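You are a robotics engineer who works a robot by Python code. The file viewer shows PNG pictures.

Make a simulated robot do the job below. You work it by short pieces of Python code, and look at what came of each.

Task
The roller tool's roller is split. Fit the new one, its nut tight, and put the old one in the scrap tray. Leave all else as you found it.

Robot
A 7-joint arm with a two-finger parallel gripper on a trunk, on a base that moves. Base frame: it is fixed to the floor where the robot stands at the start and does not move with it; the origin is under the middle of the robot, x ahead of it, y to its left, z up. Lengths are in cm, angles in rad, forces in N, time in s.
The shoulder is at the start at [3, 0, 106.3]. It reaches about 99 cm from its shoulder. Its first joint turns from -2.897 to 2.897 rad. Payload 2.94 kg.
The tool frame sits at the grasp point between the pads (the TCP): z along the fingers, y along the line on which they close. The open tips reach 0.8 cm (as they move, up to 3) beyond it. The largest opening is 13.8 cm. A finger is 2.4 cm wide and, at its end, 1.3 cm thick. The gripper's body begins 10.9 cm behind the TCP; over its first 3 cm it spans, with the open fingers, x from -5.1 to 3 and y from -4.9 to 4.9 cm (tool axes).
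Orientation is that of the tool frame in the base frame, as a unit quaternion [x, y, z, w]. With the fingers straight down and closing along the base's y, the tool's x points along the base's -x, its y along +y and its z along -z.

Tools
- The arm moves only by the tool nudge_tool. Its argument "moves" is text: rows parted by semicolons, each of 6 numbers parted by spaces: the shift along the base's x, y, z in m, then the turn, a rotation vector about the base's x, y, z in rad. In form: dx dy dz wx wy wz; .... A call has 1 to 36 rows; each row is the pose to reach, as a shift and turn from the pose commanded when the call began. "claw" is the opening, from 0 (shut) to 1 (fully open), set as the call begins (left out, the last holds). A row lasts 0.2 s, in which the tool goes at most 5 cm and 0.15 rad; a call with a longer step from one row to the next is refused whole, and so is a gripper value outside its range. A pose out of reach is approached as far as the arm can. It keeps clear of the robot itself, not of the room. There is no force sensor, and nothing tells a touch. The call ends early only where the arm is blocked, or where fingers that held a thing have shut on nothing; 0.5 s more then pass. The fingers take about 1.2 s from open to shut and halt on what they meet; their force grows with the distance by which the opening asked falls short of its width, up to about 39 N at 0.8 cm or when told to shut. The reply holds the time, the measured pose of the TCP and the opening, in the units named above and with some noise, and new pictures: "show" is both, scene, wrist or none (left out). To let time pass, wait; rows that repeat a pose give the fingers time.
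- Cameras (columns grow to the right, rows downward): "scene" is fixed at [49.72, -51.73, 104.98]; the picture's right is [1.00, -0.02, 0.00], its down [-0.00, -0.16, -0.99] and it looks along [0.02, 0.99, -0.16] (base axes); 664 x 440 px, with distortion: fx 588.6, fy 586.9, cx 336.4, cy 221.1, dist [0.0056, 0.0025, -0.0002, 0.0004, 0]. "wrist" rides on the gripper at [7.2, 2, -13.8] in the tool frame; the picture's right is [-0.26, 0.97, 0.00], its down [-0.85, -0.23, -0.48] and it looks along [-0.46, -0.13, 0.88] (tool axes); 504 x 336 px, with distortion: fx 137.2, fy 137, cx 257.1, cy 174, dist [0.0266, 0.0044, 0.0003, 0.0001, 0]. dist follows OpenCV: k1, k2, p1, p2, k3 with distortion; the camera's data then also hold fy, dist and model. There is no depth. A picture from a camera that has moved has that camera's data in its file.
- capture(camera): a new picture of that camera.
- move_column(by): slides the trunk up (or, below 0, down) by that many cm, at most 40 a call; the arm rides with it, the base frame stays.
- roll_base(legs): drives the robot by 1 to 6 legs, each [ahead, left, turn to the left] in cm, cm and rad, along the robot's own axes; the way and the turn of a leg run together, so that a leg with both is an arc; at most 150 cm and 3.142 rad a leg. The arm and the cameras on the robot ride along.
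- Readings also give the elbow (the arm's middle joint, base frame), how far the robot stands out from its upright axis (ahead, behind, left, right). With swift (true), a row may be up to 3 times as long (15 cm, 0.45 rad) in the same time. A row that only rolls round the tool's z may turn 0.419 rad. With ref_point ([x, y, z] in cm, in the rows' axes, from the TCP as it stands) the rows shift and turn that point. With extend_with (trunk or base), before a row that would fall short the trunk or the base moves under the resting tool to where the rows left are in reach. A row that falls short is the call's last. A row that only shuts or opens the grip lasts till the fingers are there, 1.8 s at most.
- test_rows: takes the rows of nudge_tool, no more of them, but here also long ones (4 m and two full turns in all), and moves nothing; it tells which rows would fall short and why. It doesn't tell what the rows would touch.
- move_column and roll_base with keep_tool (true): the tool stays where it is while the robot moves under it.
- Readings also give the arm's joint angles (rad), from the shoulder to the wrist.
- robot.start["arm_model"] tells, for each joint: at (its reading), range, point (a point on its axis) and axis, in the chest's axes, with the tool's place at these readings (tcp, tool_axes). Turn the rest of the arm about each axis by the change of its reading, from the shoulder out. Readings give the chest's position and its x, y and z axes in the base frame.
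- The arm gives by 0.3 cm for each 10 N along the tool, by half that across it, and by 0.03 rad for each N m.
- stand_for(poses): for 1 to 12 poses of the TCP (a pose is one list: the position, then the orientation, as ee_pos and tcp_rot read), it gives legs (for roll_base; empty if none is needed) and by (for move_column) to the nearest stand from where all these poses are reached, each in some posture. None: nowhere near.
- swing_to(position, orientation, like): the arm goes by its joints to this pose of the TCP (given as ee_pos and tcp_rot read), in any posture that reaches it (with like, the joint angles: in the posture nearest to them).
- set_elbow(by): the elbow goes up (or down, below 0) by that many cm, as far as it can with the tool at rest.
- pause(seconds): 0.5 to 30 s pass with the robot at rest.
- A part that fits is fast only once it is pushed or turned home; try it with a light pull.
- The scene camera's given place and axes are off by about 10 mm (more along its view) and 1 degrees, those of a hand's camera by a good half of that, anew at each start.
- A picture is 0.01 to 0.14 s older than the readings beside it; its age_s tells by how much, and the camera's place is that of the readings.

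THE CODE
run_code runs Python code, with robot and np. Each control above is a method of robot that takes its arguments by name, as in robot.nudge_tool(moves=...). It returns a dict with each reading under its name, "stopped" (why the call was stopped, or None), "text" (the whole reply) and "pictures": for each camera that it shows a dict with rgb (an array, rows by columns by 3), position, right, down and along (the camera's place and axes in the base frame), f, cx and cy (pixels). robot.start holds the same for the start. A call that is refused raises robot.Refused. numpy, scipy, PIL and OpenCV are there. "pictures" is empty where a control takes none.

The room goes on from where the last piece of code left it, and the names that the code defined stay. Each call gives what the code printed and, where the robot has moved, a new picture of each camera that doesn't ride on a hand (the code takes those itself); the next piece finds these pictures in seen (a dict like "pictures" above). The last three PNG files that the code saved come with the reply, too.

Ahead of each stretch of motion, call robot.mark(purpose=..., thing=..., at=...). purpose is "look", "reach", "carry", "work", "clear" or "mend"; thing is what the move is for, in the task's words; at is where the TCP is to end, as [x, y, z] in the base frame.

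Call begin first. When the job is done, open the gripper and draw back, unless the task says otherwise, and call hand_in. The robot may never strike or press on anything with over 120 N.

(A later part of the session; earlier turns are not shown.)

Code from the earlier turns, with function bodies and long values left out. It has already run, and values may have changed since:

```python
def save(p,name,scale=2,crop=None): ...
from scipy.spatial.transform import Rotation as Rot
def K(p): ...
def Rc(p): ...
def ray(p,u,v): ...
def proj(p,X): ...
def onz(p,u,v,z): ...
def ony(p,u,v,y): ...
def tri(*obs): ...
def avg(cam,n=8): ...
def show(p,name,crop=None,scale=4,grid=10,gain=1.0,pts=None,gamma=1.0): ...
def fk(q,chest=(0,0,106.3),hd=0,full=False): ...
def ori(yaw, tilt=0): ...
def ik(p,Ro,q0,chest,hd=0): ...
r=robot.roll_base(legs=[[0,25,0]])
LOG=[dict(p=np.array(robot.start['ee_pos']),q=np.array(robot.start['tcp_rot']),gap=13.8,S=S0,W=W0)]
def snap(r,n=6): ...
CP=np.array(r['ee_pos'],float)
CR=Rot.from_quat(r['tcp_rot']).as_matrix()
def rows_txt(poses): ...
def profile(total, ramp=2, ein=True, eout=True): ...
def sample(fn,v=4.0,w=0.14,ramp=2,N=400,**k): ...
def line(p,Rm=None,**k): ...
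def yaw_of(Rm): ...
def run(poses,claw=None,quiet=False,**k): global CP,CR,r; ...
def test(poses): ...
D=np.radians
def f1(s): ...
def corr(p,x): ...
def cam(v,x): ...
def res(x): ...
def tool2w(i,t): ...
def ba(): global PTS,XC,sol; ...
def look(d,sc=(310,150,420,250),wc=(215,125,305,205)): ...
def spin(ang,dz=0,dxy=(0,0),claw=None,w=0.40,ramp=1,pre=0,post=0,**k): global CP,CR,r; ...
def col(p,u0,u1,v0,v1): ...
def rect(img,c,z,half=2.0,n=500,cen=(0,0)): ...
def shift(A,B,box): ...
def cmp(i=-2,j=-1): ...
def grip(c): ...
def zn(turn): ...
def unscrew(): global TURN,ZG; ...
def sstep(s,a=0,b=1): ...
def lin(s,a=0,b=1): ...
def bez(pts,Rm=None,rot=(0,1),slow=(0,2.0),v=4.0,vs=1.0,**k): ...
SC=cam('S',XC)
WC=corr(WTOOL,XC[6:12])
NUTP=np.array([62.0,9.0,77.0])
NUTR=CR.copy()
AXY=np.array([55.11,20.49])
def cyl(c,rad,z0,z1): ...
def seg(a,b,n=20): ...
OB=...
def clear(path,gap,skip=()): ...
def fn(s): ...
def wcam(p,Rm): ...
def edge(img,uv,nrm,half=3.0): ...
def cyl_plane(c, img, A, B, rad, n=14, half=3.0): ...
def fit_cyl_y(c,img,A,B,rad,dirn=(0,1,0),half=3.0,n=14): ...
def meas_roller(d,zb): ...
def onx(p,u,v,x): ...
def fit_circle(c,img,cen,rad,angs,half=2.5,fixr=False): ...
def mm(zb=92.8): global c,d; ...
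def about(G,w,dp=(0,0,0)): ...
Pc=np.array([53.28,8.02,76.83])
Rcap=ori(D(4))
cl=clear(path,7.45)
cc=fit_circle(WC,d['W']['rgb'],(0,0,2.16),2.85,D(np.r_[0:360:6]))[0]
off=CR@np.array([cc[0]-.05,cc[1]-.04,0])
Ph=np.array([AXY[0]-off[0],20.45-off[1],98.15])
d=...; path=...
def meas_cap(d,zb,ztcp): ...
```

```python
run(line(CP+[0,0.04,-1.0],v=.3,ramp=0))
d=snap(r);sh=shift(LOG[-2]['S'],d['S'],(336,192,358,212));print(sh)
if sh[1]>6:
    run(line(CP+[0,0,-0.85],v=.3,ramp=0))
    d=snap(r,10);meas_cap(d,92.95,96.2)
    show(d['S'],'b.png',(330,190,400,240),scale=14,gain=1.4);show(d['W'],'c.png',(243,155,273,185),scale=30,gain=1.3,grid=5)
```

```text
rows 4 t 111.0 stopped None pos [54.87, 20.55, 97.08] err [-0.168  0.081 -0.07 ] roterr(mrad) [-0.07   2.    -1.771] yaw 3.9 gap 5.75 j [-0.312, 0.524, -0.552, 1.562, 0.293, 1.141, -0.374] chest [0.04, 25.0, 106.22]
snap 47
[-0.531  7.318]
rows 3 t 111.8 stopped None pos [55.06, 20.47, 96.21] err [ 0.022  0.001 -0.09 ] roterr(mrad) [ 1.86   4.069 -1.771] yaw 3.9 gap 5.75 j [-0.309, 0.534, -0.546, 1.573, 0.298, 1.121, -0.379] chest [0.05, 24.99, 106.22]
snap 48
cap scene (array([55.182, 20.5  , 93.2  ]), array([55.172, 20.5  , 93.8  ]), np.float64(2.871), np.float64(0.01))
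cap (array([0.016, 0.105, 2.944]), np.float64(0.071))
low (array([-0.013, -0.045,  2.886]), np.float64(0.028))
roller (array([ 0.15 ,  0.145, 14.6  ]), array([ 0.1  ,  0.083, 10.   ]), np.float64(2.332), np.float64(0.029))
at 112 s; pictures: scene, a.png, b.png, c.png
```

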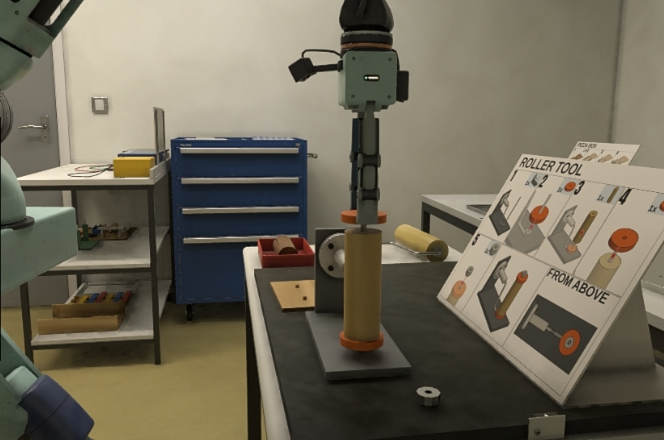

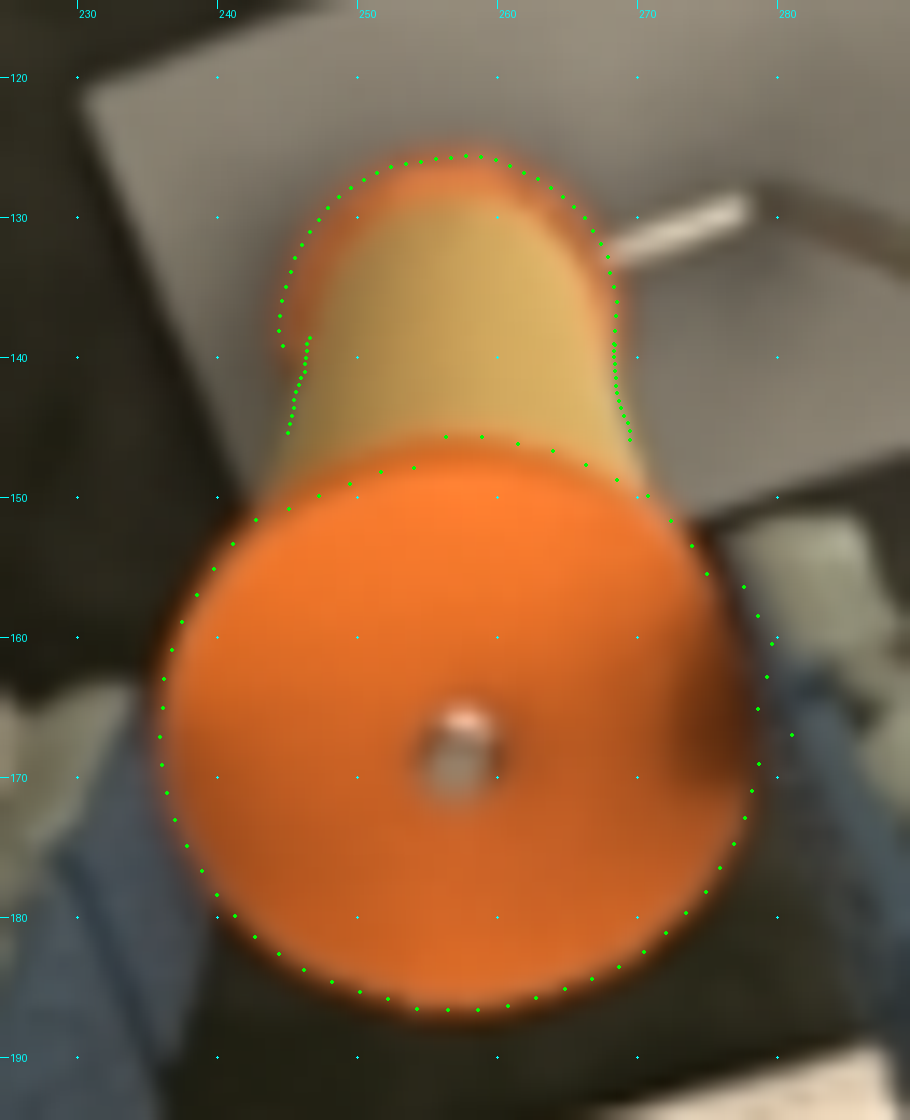

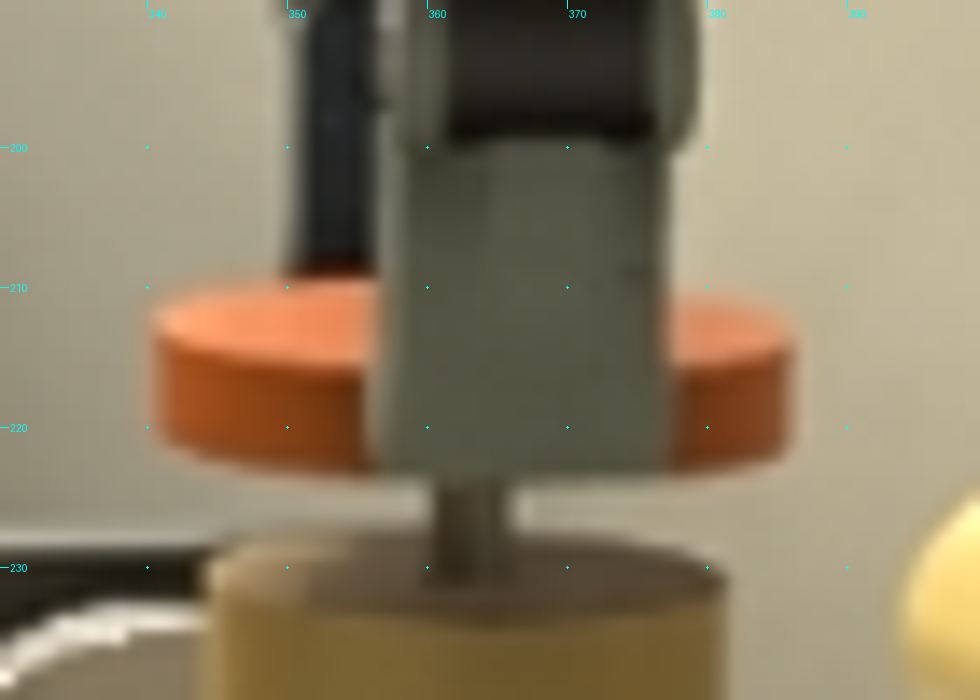

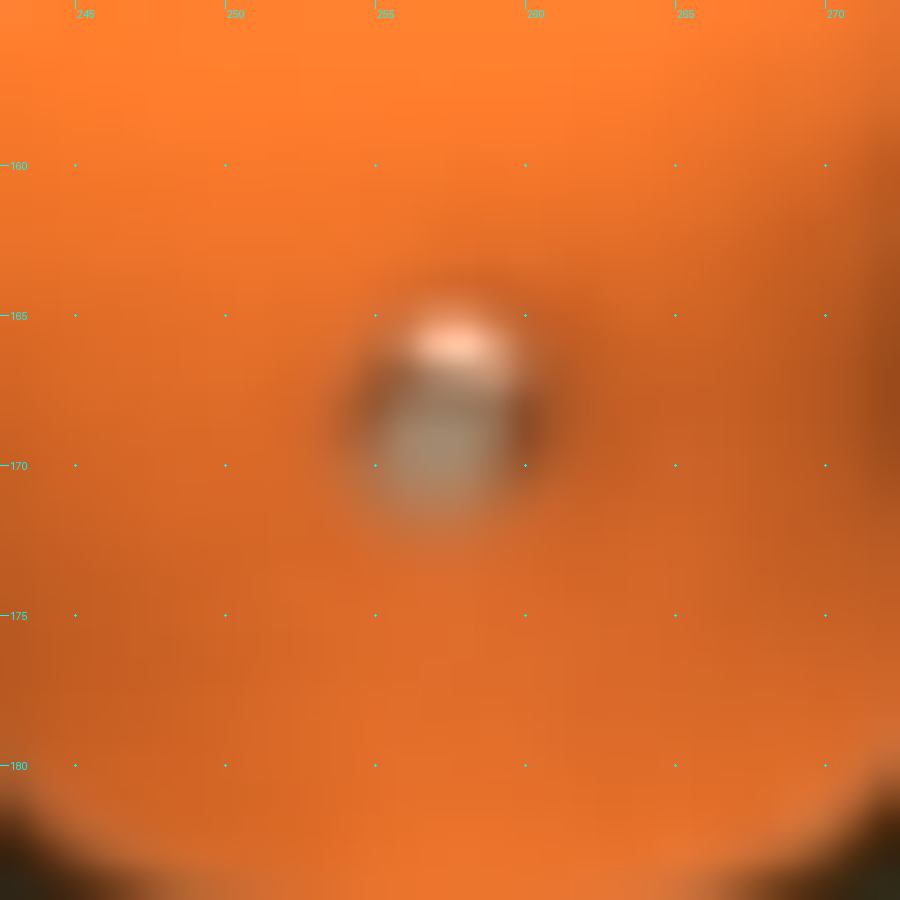

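```python
run([(CP+np.array(o),CR.copy()) for o in [(-.03,-.035,-.1),(-.03,-.035,-.25),(-.03,-.035,-.42),(-.03,-.035,-.65)]])
d=snap(r,8);sh=shift(LOG[-2]['S'],d['S'],(336,205,358,224));print(sh)
meas_cap(d,92.95-sh[1]*.13,96.2-sh[1]*.13)
show(d['S'],'b.png',(330,190,400,240),scale=14,gain=1.4);show(d['W'],'c.png',(243,155,273,185),scale=30,gain=1.3,grid=5)
```

```text
rows 4 t 113.1 stopped None pos [54.92, 20.48, 95.56] err [-0.088  0.046 -0.09 ] roterr(mrad) [ 1.86   4.069 -1.771] yaw 3.9 gap 5.75 j [-0.307, 0.539, -0.543, 1.583, 0.302, 1.107, -0.38] chest [0.03, 24.99, 106.21]
snap 49
[-0.586  4.763]
cap scene (array([55.133, 20.5  , 92.581]), array([55.132, 20.5  , 93.181]), np.float64(2.861), np.float64(0.011))
cap (array([0.01 , 0.082, 2.931]), np.float64(0.068))
low (array([ 0.005, -0.026,  2.862]), np.float64(0.024))
roller (array([ 0.15 ,  0.167, 13.981]), array([ 0.1  ,  0.078, 10.   ]), np.float64(2.312), np.float64(0.027))
at 113 s; pictures: scene, a.png, b.png, c.png
```

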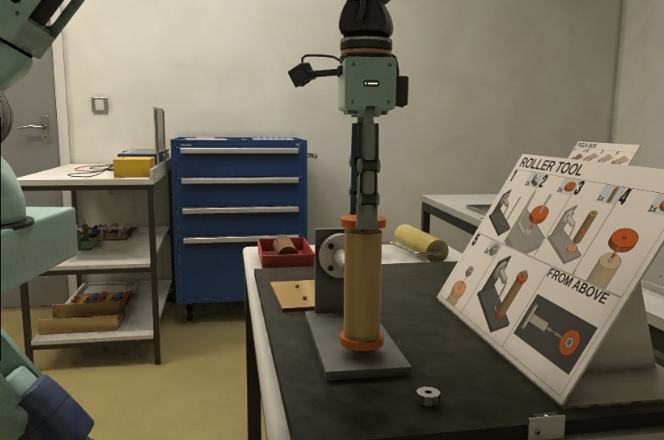

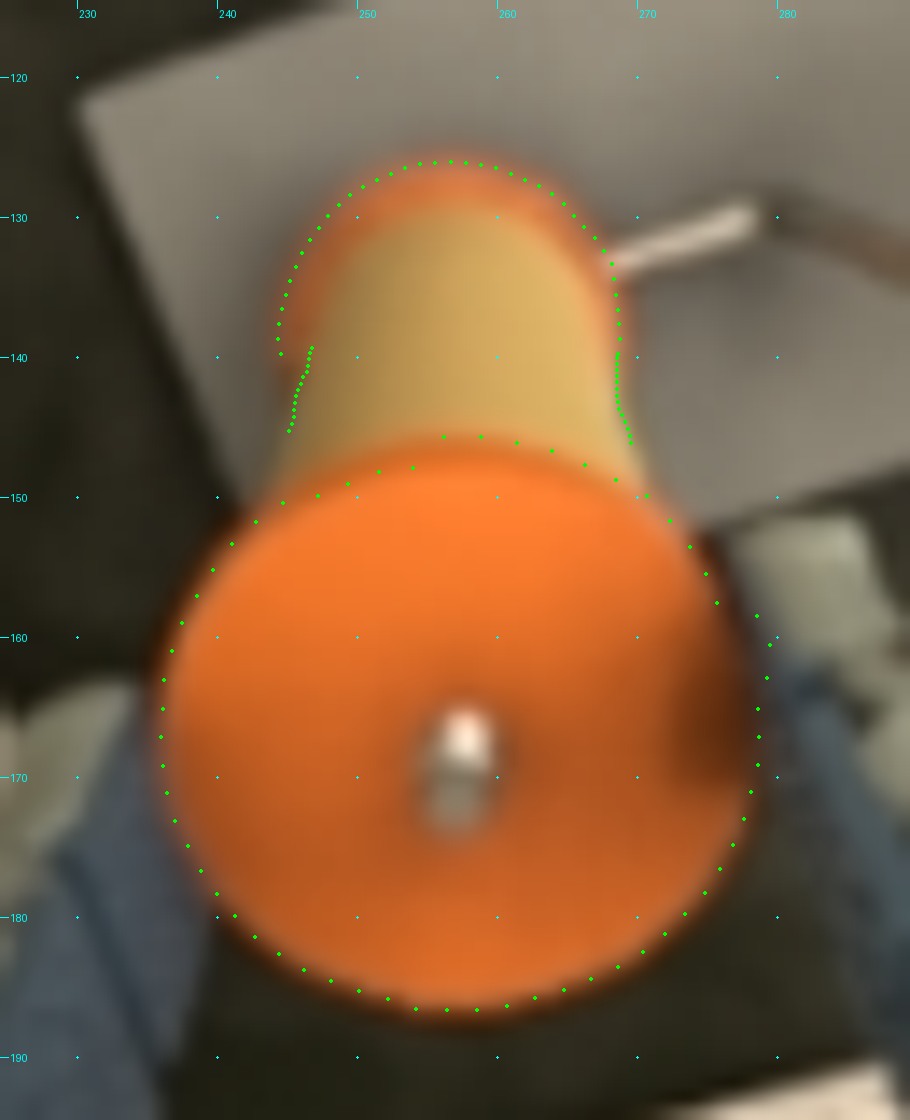

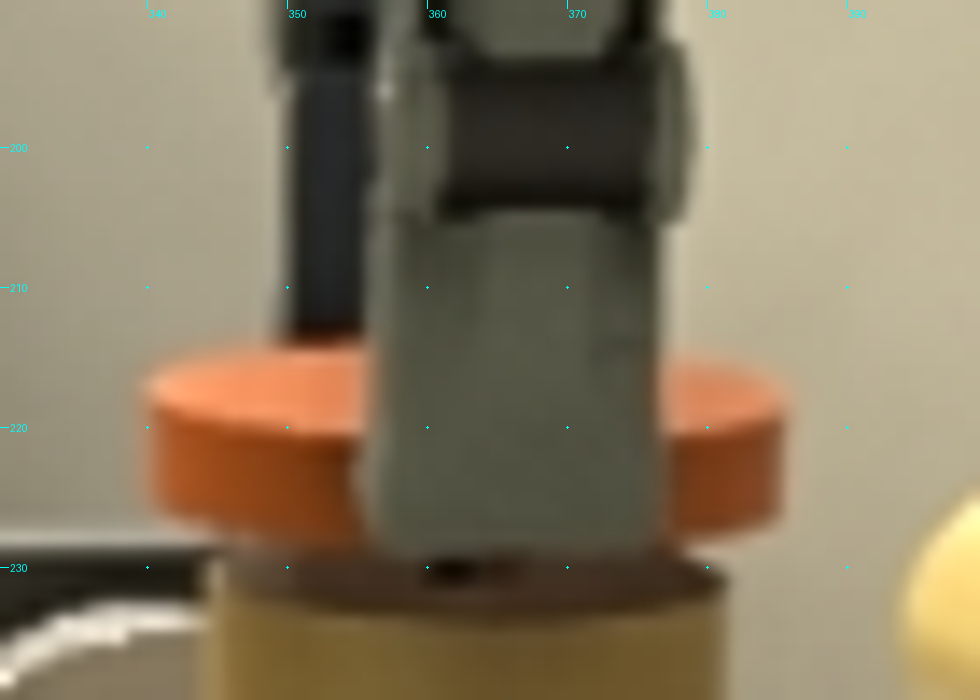

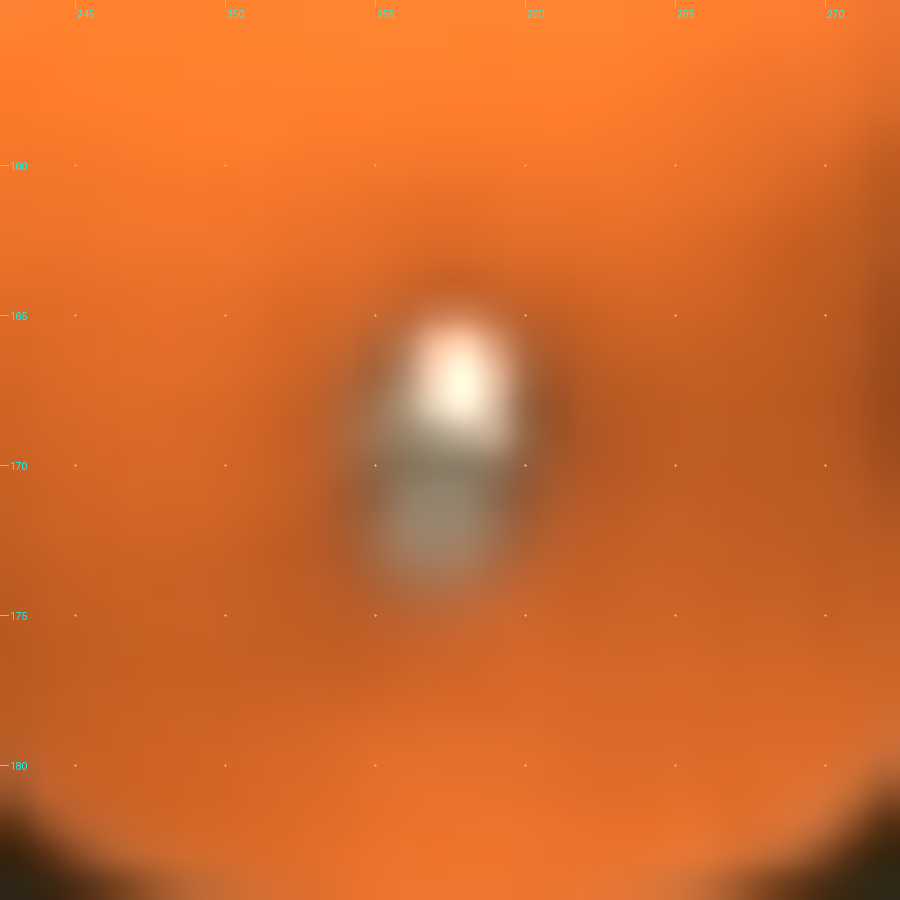

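```python
run(line(CP+[0,0,-0.9],v=.35,ramp=0))
d=snap(r);sh=shift(LOG[14]['S'],d['S'],(378,217,392,236));print('vs. as found',sh)
if abs(sh[1])<0.6:
    robot.mark(purpose='clear',thing='the upper end cap',at=(CP+[0,0,4]).tolist())
    grip(0.53)
    d=snap(r);print('vs. as found',shift(LOG[14]['S'],d['S'],(379,217,392,236)))
look(d,wc=(205,110,315,210))
```

```text
rows 3 t 113.9 stopped None pos [55.02, 20.49, 94.89] err [0.012 0.056 0.14 ] roterr(mrad) [ 1.93   2.069 -1.771] yaw 3.9 gap 5.75 j [-0.302, 0.548, -0.538, 1.592, 0.307, 1.089, -0.387] chest [0.01, 24.99, 106.23]
snap 50
vs. as found [-0.292  0.011]
rows 1 t 114.7 stopped None pos [54.94, 20.31, 94.67] err [-0.068 -0.124 -0.08 ] roterr(mrad) [ 1.93   2.069 -1.771] yaw 3.9 gap 7.36 j [-0.302, 0.548, -0.538, 1.595, 0.309, 1.084, -0.387] chest [0.04, 24.99, 106.21]
snap 51
vs. as found [-0.309  0.038]
tcp from cam [54.943 20.586 94.64 ] err [-0.065  0.151 -0.11 ] [ 2.567 -0.455 -2.727]
at 115 s; pictures: scene, a.png, b.png
```

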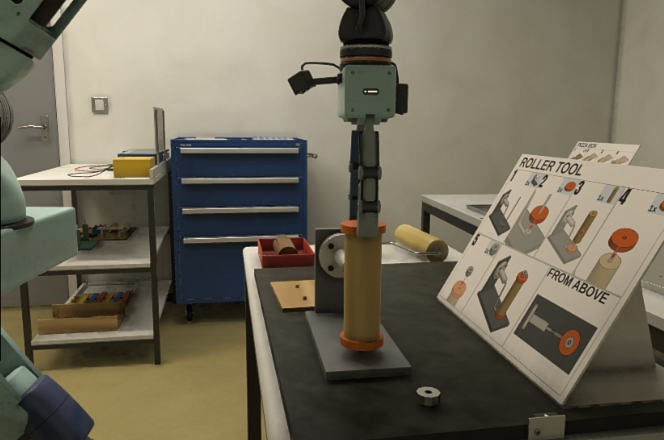

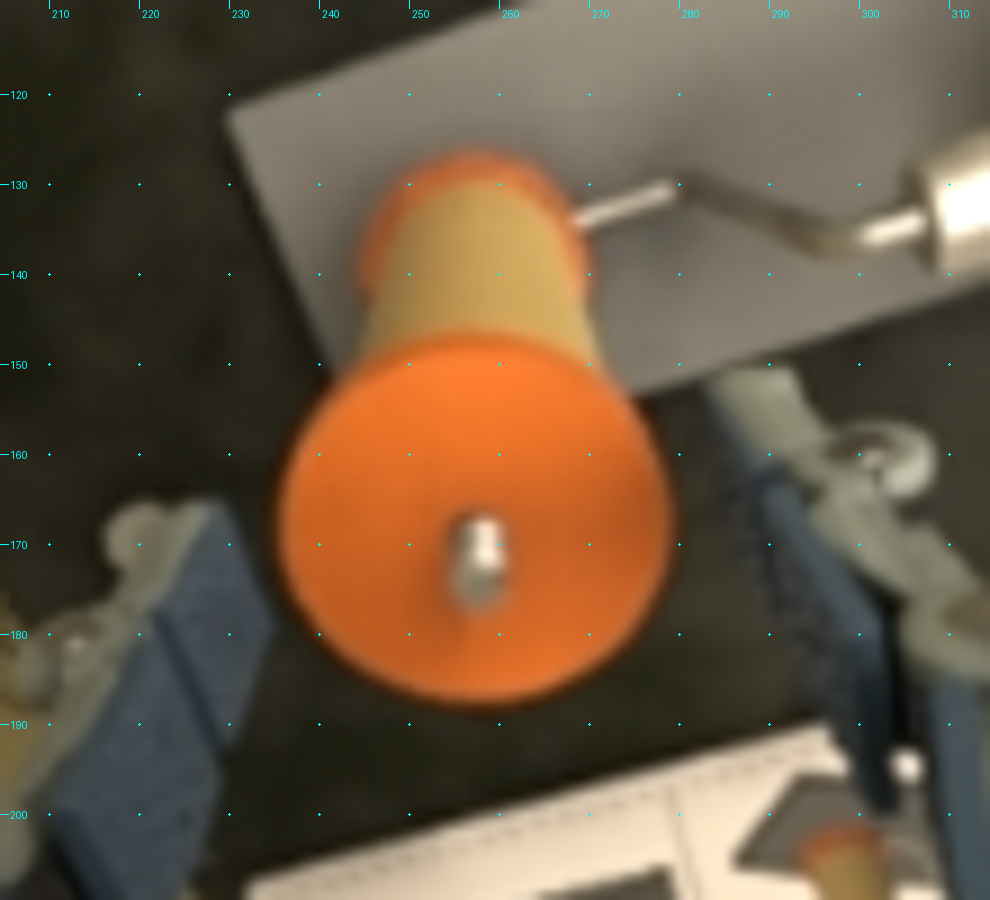

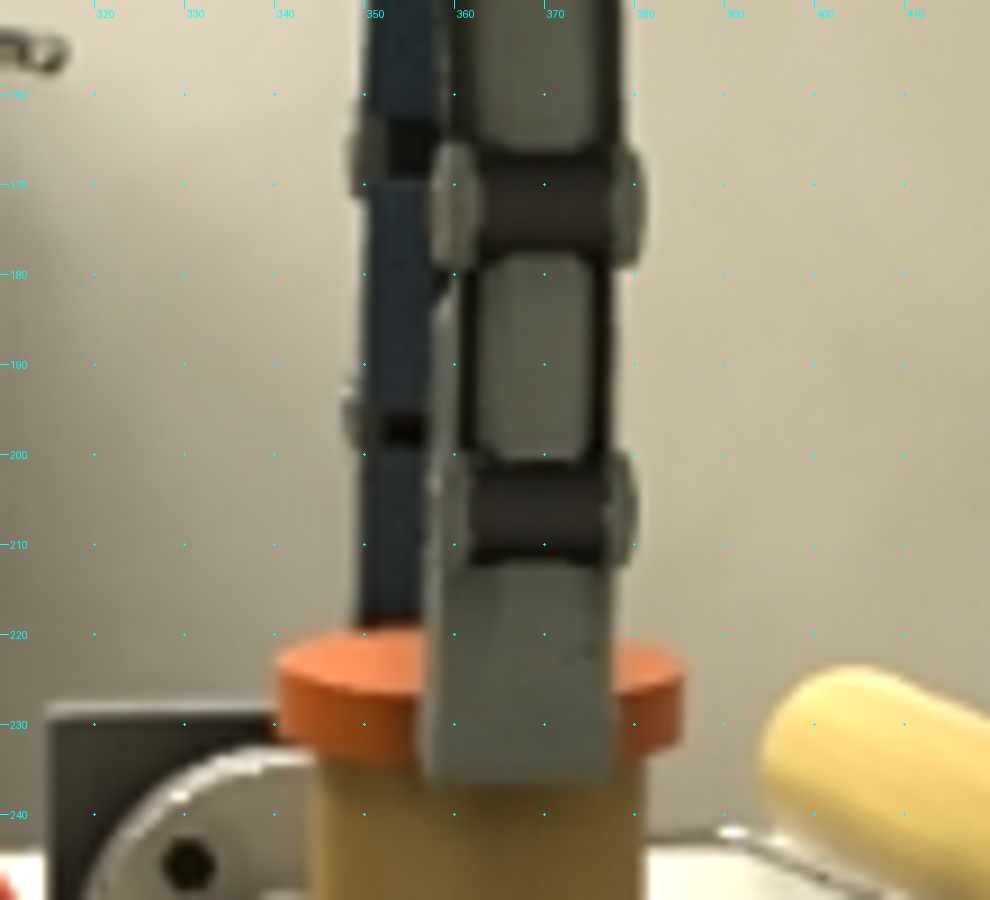

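```python
OB['cap']=cyl(AXY,2.85,91.6,92.7)
path=bez([CP+[0,0,8],CP+[2,0,9],[62,9,102],[62,9,95],NUTP+[0,0,3]],NUTR,rot=(.12,.85),slow=(0,0))
print(np.array([p for p,_ in path]));cl=clear(path,7.36);test(path)
if cl>0.55:
    robot.mark(purpose='reach',thing='the nut',at=NUTP.tolist())
    run(path)
    run(line(NUTP,v=1.5),claw=0.31)
    d=snap(r);look(d,sc=(385,340,495,440))
    for i in (15,17,-1): print(fit_circle(WC,LOG[i]['W']['rgb'],(0,0,1.87),1.32,D(np.r_[0:360:6]))[:2])
```

```text
[[ 55.031  20.43   96.027]
 [ 55.295  20.278  98.559]
 [ 55.654  19.952  99.853]
 [ 56.13   19.412 100.751]
 [ 56.707  18.652 101.305]
 [ 57.359  17.693 101.528]
 [ 58.056  16.578 101.428]
 [ 58.767  15.363 101.004]
 [ 59.459  14.113 100.251]
 [ 60.104  12.896  99.16 ]
 [ 60.674  11.777  97.714]
 [ 61.15   10.812  95.896]
 [ 61.518  10.044  93.682]
 [ 61.774   9.497  91.047]
 [ 61.934   9.149  87.66 ]
 [ 61.993   9.017  83.832]
 [ 62.      9.001  81.277]
 [ 62.      9.     80.   ]]
{'roller': (1.9, 0), 'axle': (3.3, 0), 'upright': (7.2, 0), 'card': (8.4, 17), 'tray': (54.9, 0), 'nut': (2.9, 17), 'cap': (0.8, 0)}
every row is in reach
rows 18 t 118.8 stopped None pos [61.85, 9.01, 80.03] err [-0.15  0.01  0.03] roterr(mrad) [ 1.039  4.349 -0.382] yaw 100.0 gap 7.36 j [0.159, 0.934, -0.178, 1.278, 0.176, 0.949, -2.115] chest [0.05, 24.99, 106.19]
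rows 5 t 120.1 stopped None pos [62.03, 9.06, 77.12] err [0.03 0.06 0.12] roterr(mrad) [ 1.285  1.532 -0.382] yaw 100.0 gap 4.23 j [0.164, 0.984, -0.166, 1.272, 0.176, 0.902, -2.115] chest [0.04, 24.99, 106.19]
snap 52
tcp from cam [62.028  9.092 76.922] err [ 0.028  0.092 -0.078] [ 1.848  3.67  -0.97 ]
(array([0.041, 0.028, 1.343]), np.float64(0.02))
(array([0.041, 0.029, 1.342]), np.float64(0.02))
(array([0.045, 0.046, 1.347]), np.float64(0.017))
at 120 s; pictures: scene, a.png, b.png
```

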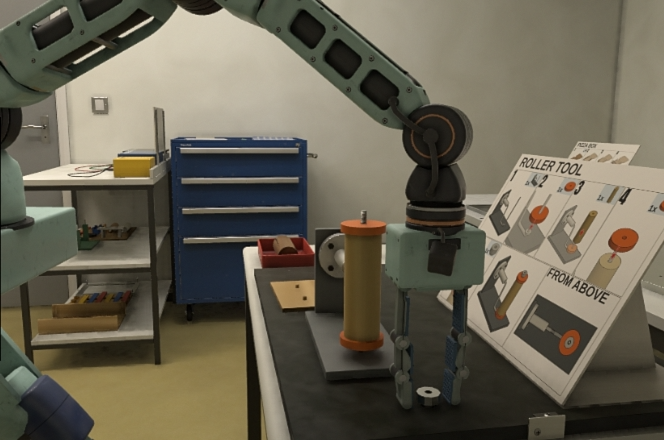

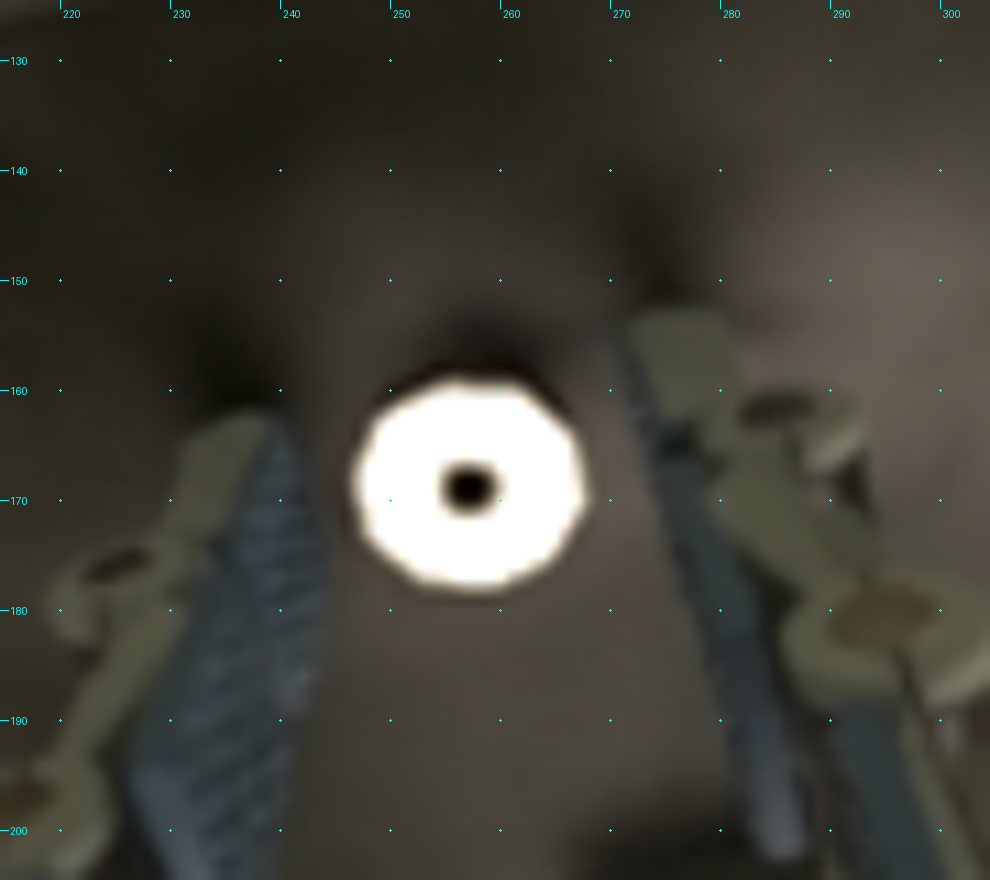

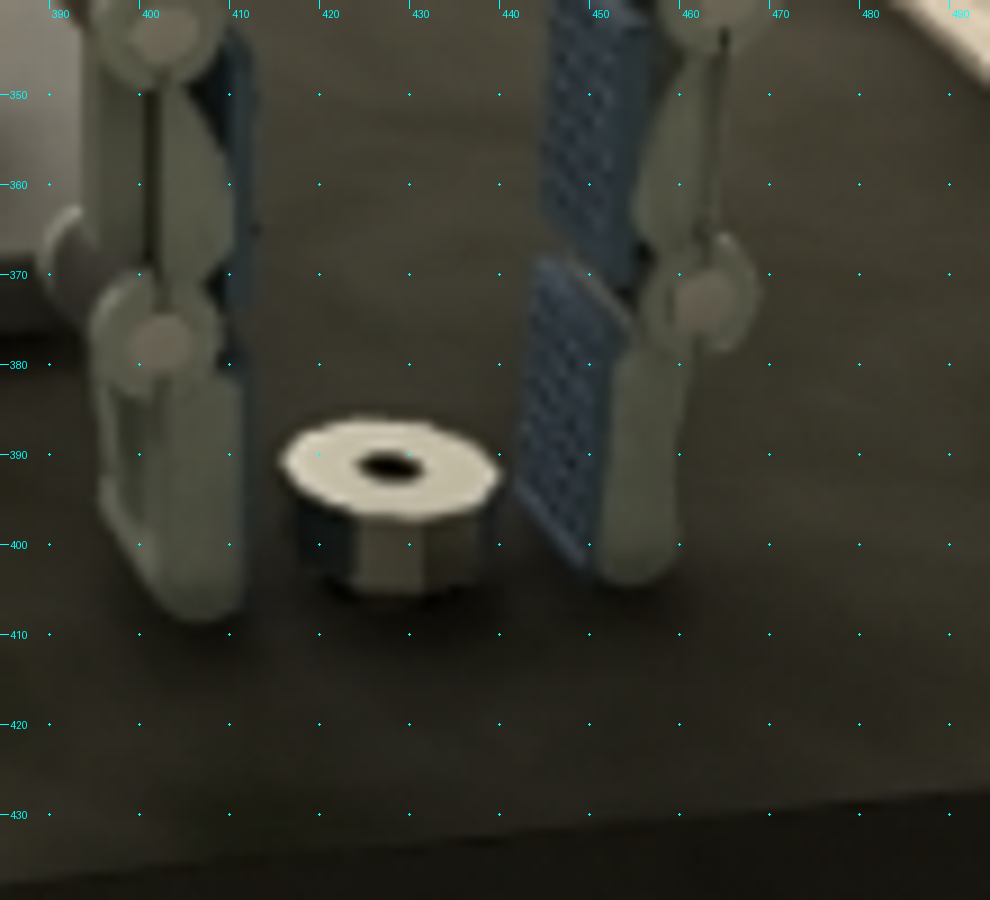

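```python
grip(0.0)
Ph=np.array([55.10,20.47,98.35])
path=bez([CP+[0,0,19],CP+[0,0,26],Ph+[.5,-1,5],Ph],ori(D(142.2)),rot=(.15,.8),slow=(0,0.3),vs=1.5)
print(np.array([p for p,_ in path]));cl=clear(path,2.6,skip=('nut',));test(path)
if 2.3<r['finger_gap']<2.9:
    robot.mark(purpose='carry',thing='the nut',at=[Ph[0],Ph[1],96.5])
    run(path)
    d=snap(r,10);look(d)
    for i,z in ((13,96.9),(14,99.42),(-1,98.35)):
        W=LOG[i]['W']['rgb']
        print(i,'nut',fit_circle(WC,W,(0,0,1.87),1.32,D(np.r_[0:360:6]))[:2],'cap',fit_circle(WC,W,(0,0,z-92.7),2.88,D(np.r_[-70:70:5]),half=1.5)[:2])
        print('  neck right edge',[ony(SC,*edge(LOG[i]['S']['rgb'],proj(SC,[55.95,20.5,z-3.25])[0],np.array([1.,0]),2.5)[0],20.5)])
```

```text
rows 1 t 120.8 stopped None pos [62.01, 9.06, 77.09] err [0.01 0.06 0.09] roterr(mrad) [ 1.285  1.532 -0.382] yaw 100.0 gap 2.64 j [0.164, 0.984, -0.166, 1.274, 0.178, 0.901, -2.115] chest [0.04, 24.99, 106.19]
[[ 62.      9.     78.224]
 [ 61.997   9.005  80.672]
 [ 61.971   9.048  84.343]
 [ 61.887   9.184  88.011]
 [ 61.686   9.514  91.661]
 [ 61.256  10.22   95.234]
 [ 60.443  11.555  98.381]
 [ 59.317  13.408 100.371]
 [ 57.999  15.583 101.238]
 [ 56.67   17.789 101.083]
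 [ 55.484  19.789  99.788]
 [ 55.164  20.348  98.795]
 [ 55.1    20.47   98.35 ]]
{'roller': (3.7, 12), 'axle': (1.4, 12), 'upright': (10.2, 12), 'card': (10.2, 0), 'tray': (58.0, 12), 'cap': (2.6, 12)}
every row is in reach
rows 13 t 123.7 stopped None pos [55.18, 20.57, 98.31] err [ 0.08  0.1  -0.04] roterr(mrad) [-4.38   5.726 -2.103] yaw 142.1 gap 2.64 j [0.07, 0.466, -0.012, 1.532, 0.002, 1.15, -2.566] chest [0.05, 24.99, 106.24]
snap 53
tcp from cam [55.23  20.593 98.244] err [ 0.13   0.123 -0.106] [-3.131  7.214 -0.382]
13 nut (array([0.013, 0.029, 1.352]), np.float64(0.023)) cap (array([0.439, 0.043, 2.701]), np.float64(0.03))
  neck right edge [array([55.981, 20.5  , 93.65 ])]
14 nut (array([0.024, 0.029, 1.335]), np.float64(0.014)) cap (array([-0.034,  0.077,  2.92 ]), np.float64(0.033))
  neck right edge [array([56.143, 20.5  , 96.171])]
-1 nut (array([0.014, 0.019, 1.34 ]), np.float64(0.017)) cap (array([0.267, 0.222, 2.818]), np.float64(0.027))
  neck right edge [array([56.109, 20.5  , 95.1  ])]
at 124 s; pictures: scene, a.png, b.png
```

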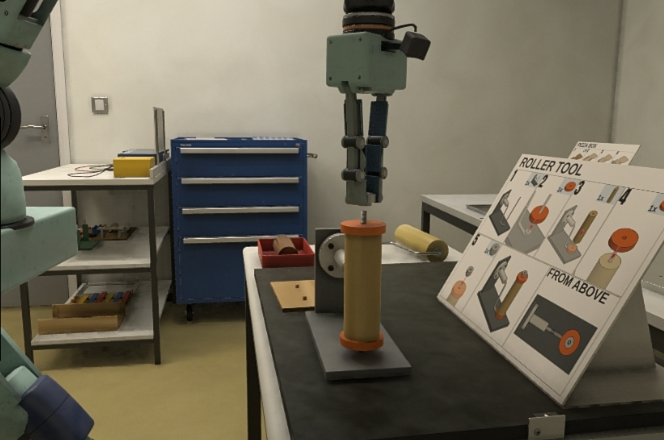

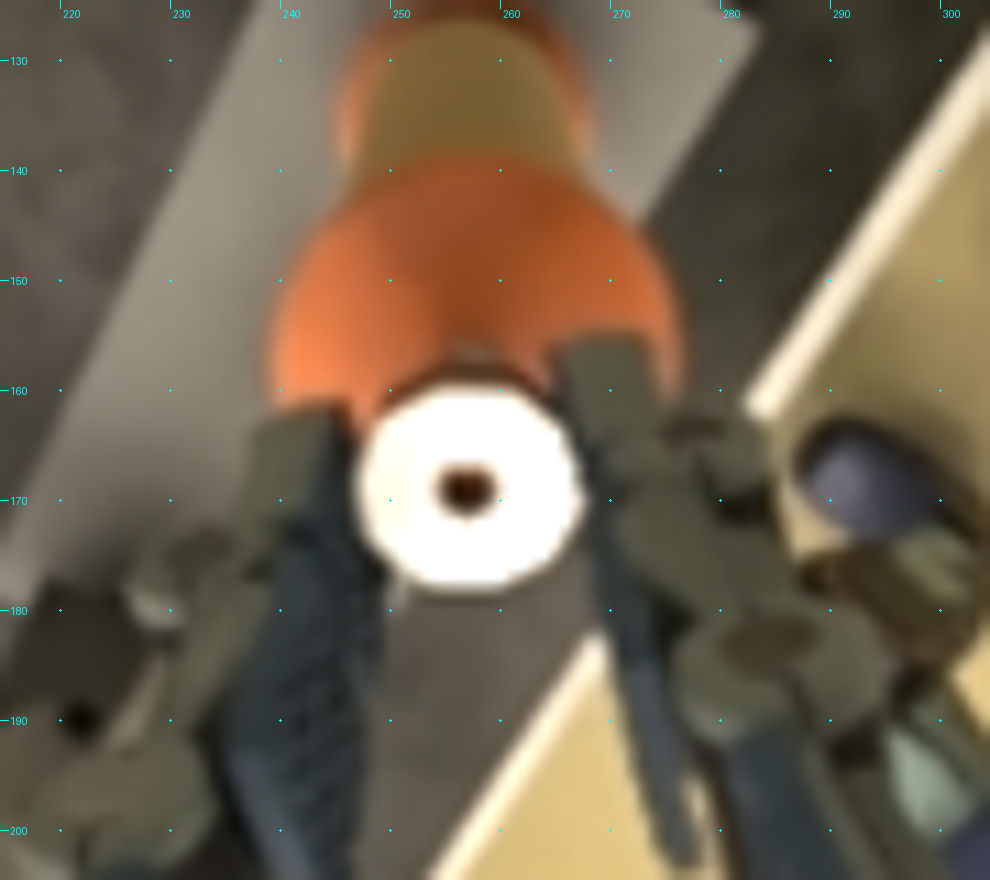

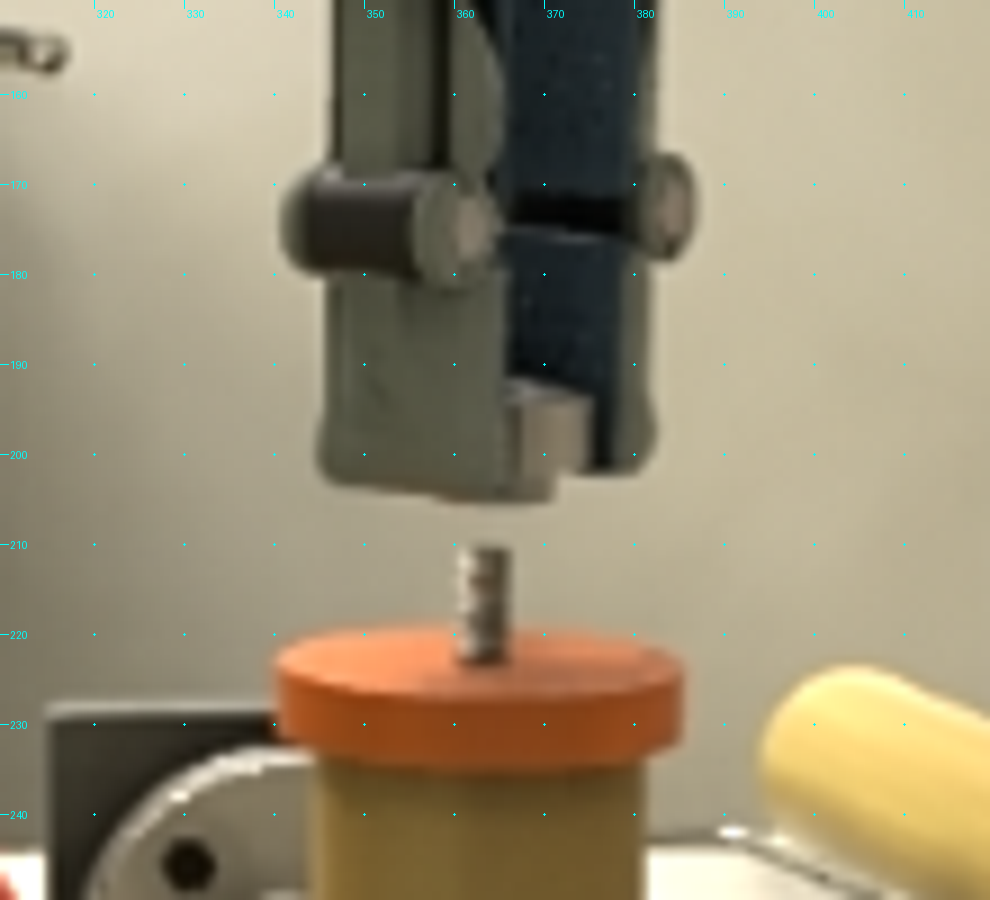

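```python
run([(CP+np.array(o),CR.copy()) for o in [(-.07,-.06,-.15),(-.10,-.09,-.3),(-.10,-.09,-.42)]])
d=snap(r,10);look(d)
for i,z in ((12,96.45),(13,96.9),(14,99.42),(-2,98.35),(-1,97.93)):
    W=LOG[i]['W']['rgb']
    print(i,'cap',fit_circle(WC,W,(0,0,z-92.7),2.88,D(np.r_[-70:-28:3,50:80:3]),half=1.5,fixr=True)[:2],ony(SC,*edge(LOG[i]['S']['rgb'],proj(SC,[55.95,20.5,z-3.25])[0],np.array([1.,0]),2.5)[0],20.5))
```

```text
rows 3 t 124.8 stopped None pos [55.14, 20.44, 97.99] err [0.14 0.06 0.06] roterr(mrad) [-2.54  -1.244 -0.212] yaw 142.2 gap 2.64 j [0.073, 0.459, -0.012, 1.553, 0.002, 1.127, -2.569] chest [0.05, 24.99, 106.24]
snap 54
tcp from cam [54.975 20.495 97.886] err [-0.025  0.115 -0.044] [-4.554 -1.555 -0.787]
12 cap (array([0.078, 0.065, 2.88 ]), np.float64(0.057)) [56.008 20.5   93.2  ]
13 cap (array([ 0.073, -0.032,  2.88 ]), np.float64(0.043)) [55.981 20.5   93.65 ]
14 cap (array([-0.013,  0.041,  2.88 ]), np.float64(0.024)) [56.143 20.5   96.171]
-2 cap (array([0.131, 0.211, 2.88 ]), np.float64(0.012)) [56.109 20.5   95.1  ]
-1 cap (array([0.06 , 0.046, 2.88 ]), np.float64(0.02)) [56.048 20.5   94.68 ]
at 125 s; pictures: scene, a.png, b.png
```

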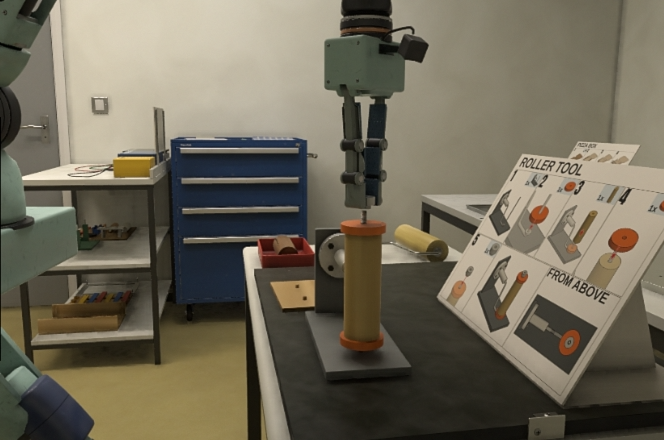

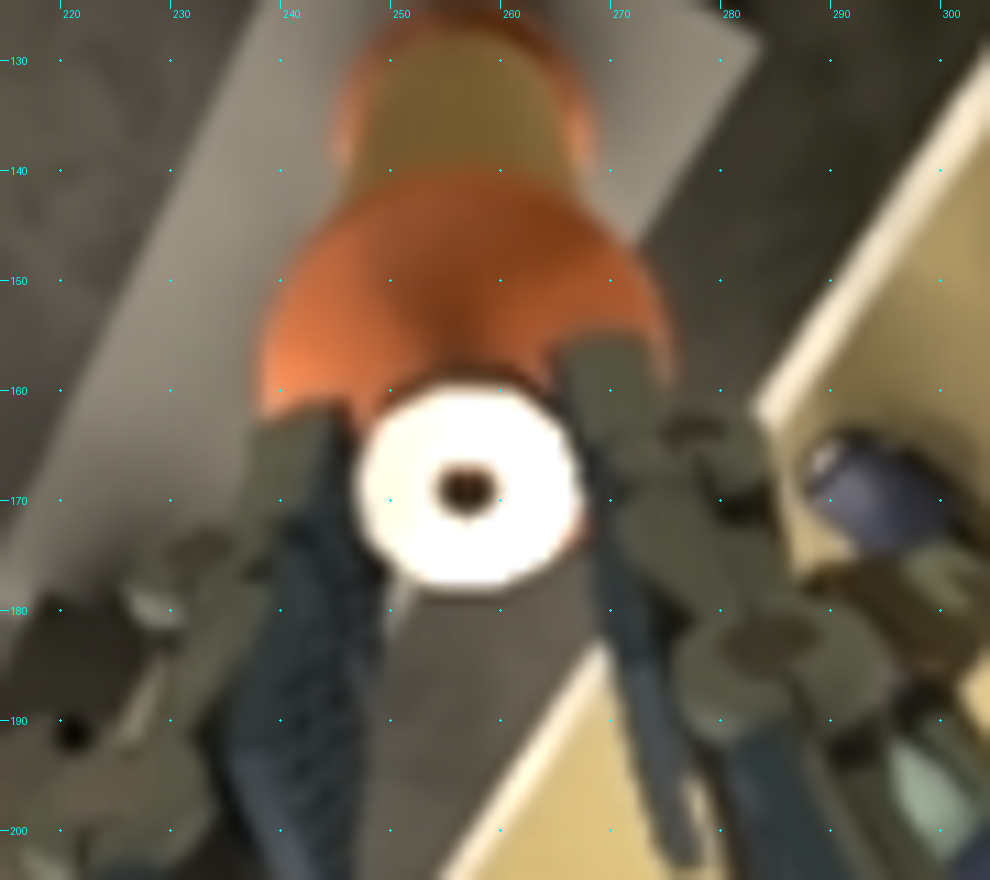

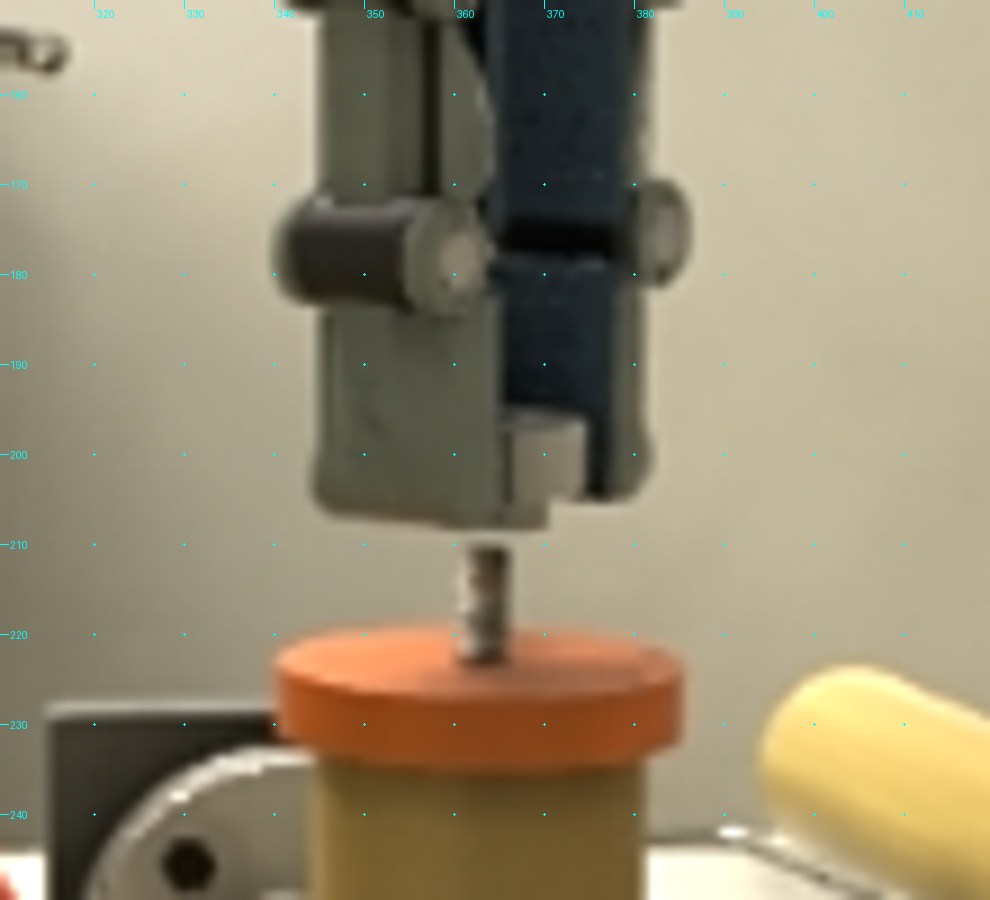

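```python
run(line(CP+[-0.02,0.01,-0.8],v=.3,ramp=0))
d=snap(r);sh=shift(LOG[-2]['S'],d['S'],(338,168,388,200));print(sh)
if sh[1]>5:
    run(line([CP[0],CP[1],96.45],v=.3,ramp=0))
    d=snap(r,8);print(shift(LOG[-2]['S'],d['S'],(338,172,388,204)))
def nut_h(d): return -shift(LOG[12]['S'],d['S'],(365,202,378,214))[1]*.13+0.43
print('nut height above seat',nut_h(d));look(d)
```

```text
rows 3 t 125.5 stopped None pos [54.9, 20.38, 97.58] err [-0.08 -0.01  0.45] roterr(mrad) [ 0.597 -4.432 -0.212] yaw 142.2 gap 2.64 j [0.077, 0.463, -0.01, 1.56, 0.005, 1.114, -2.573] chest [-0.12, 25.0, 106.37]
snap 55
[-0.667  2.486]
nut height above seat 1.549969596437688
tcp from cam [55.034 20.393 97.624] err [0.054 0.003 0.494] [-1.25  -4.124 -1.597]
at 126 s; pictures: scene, a.png, b.png
```

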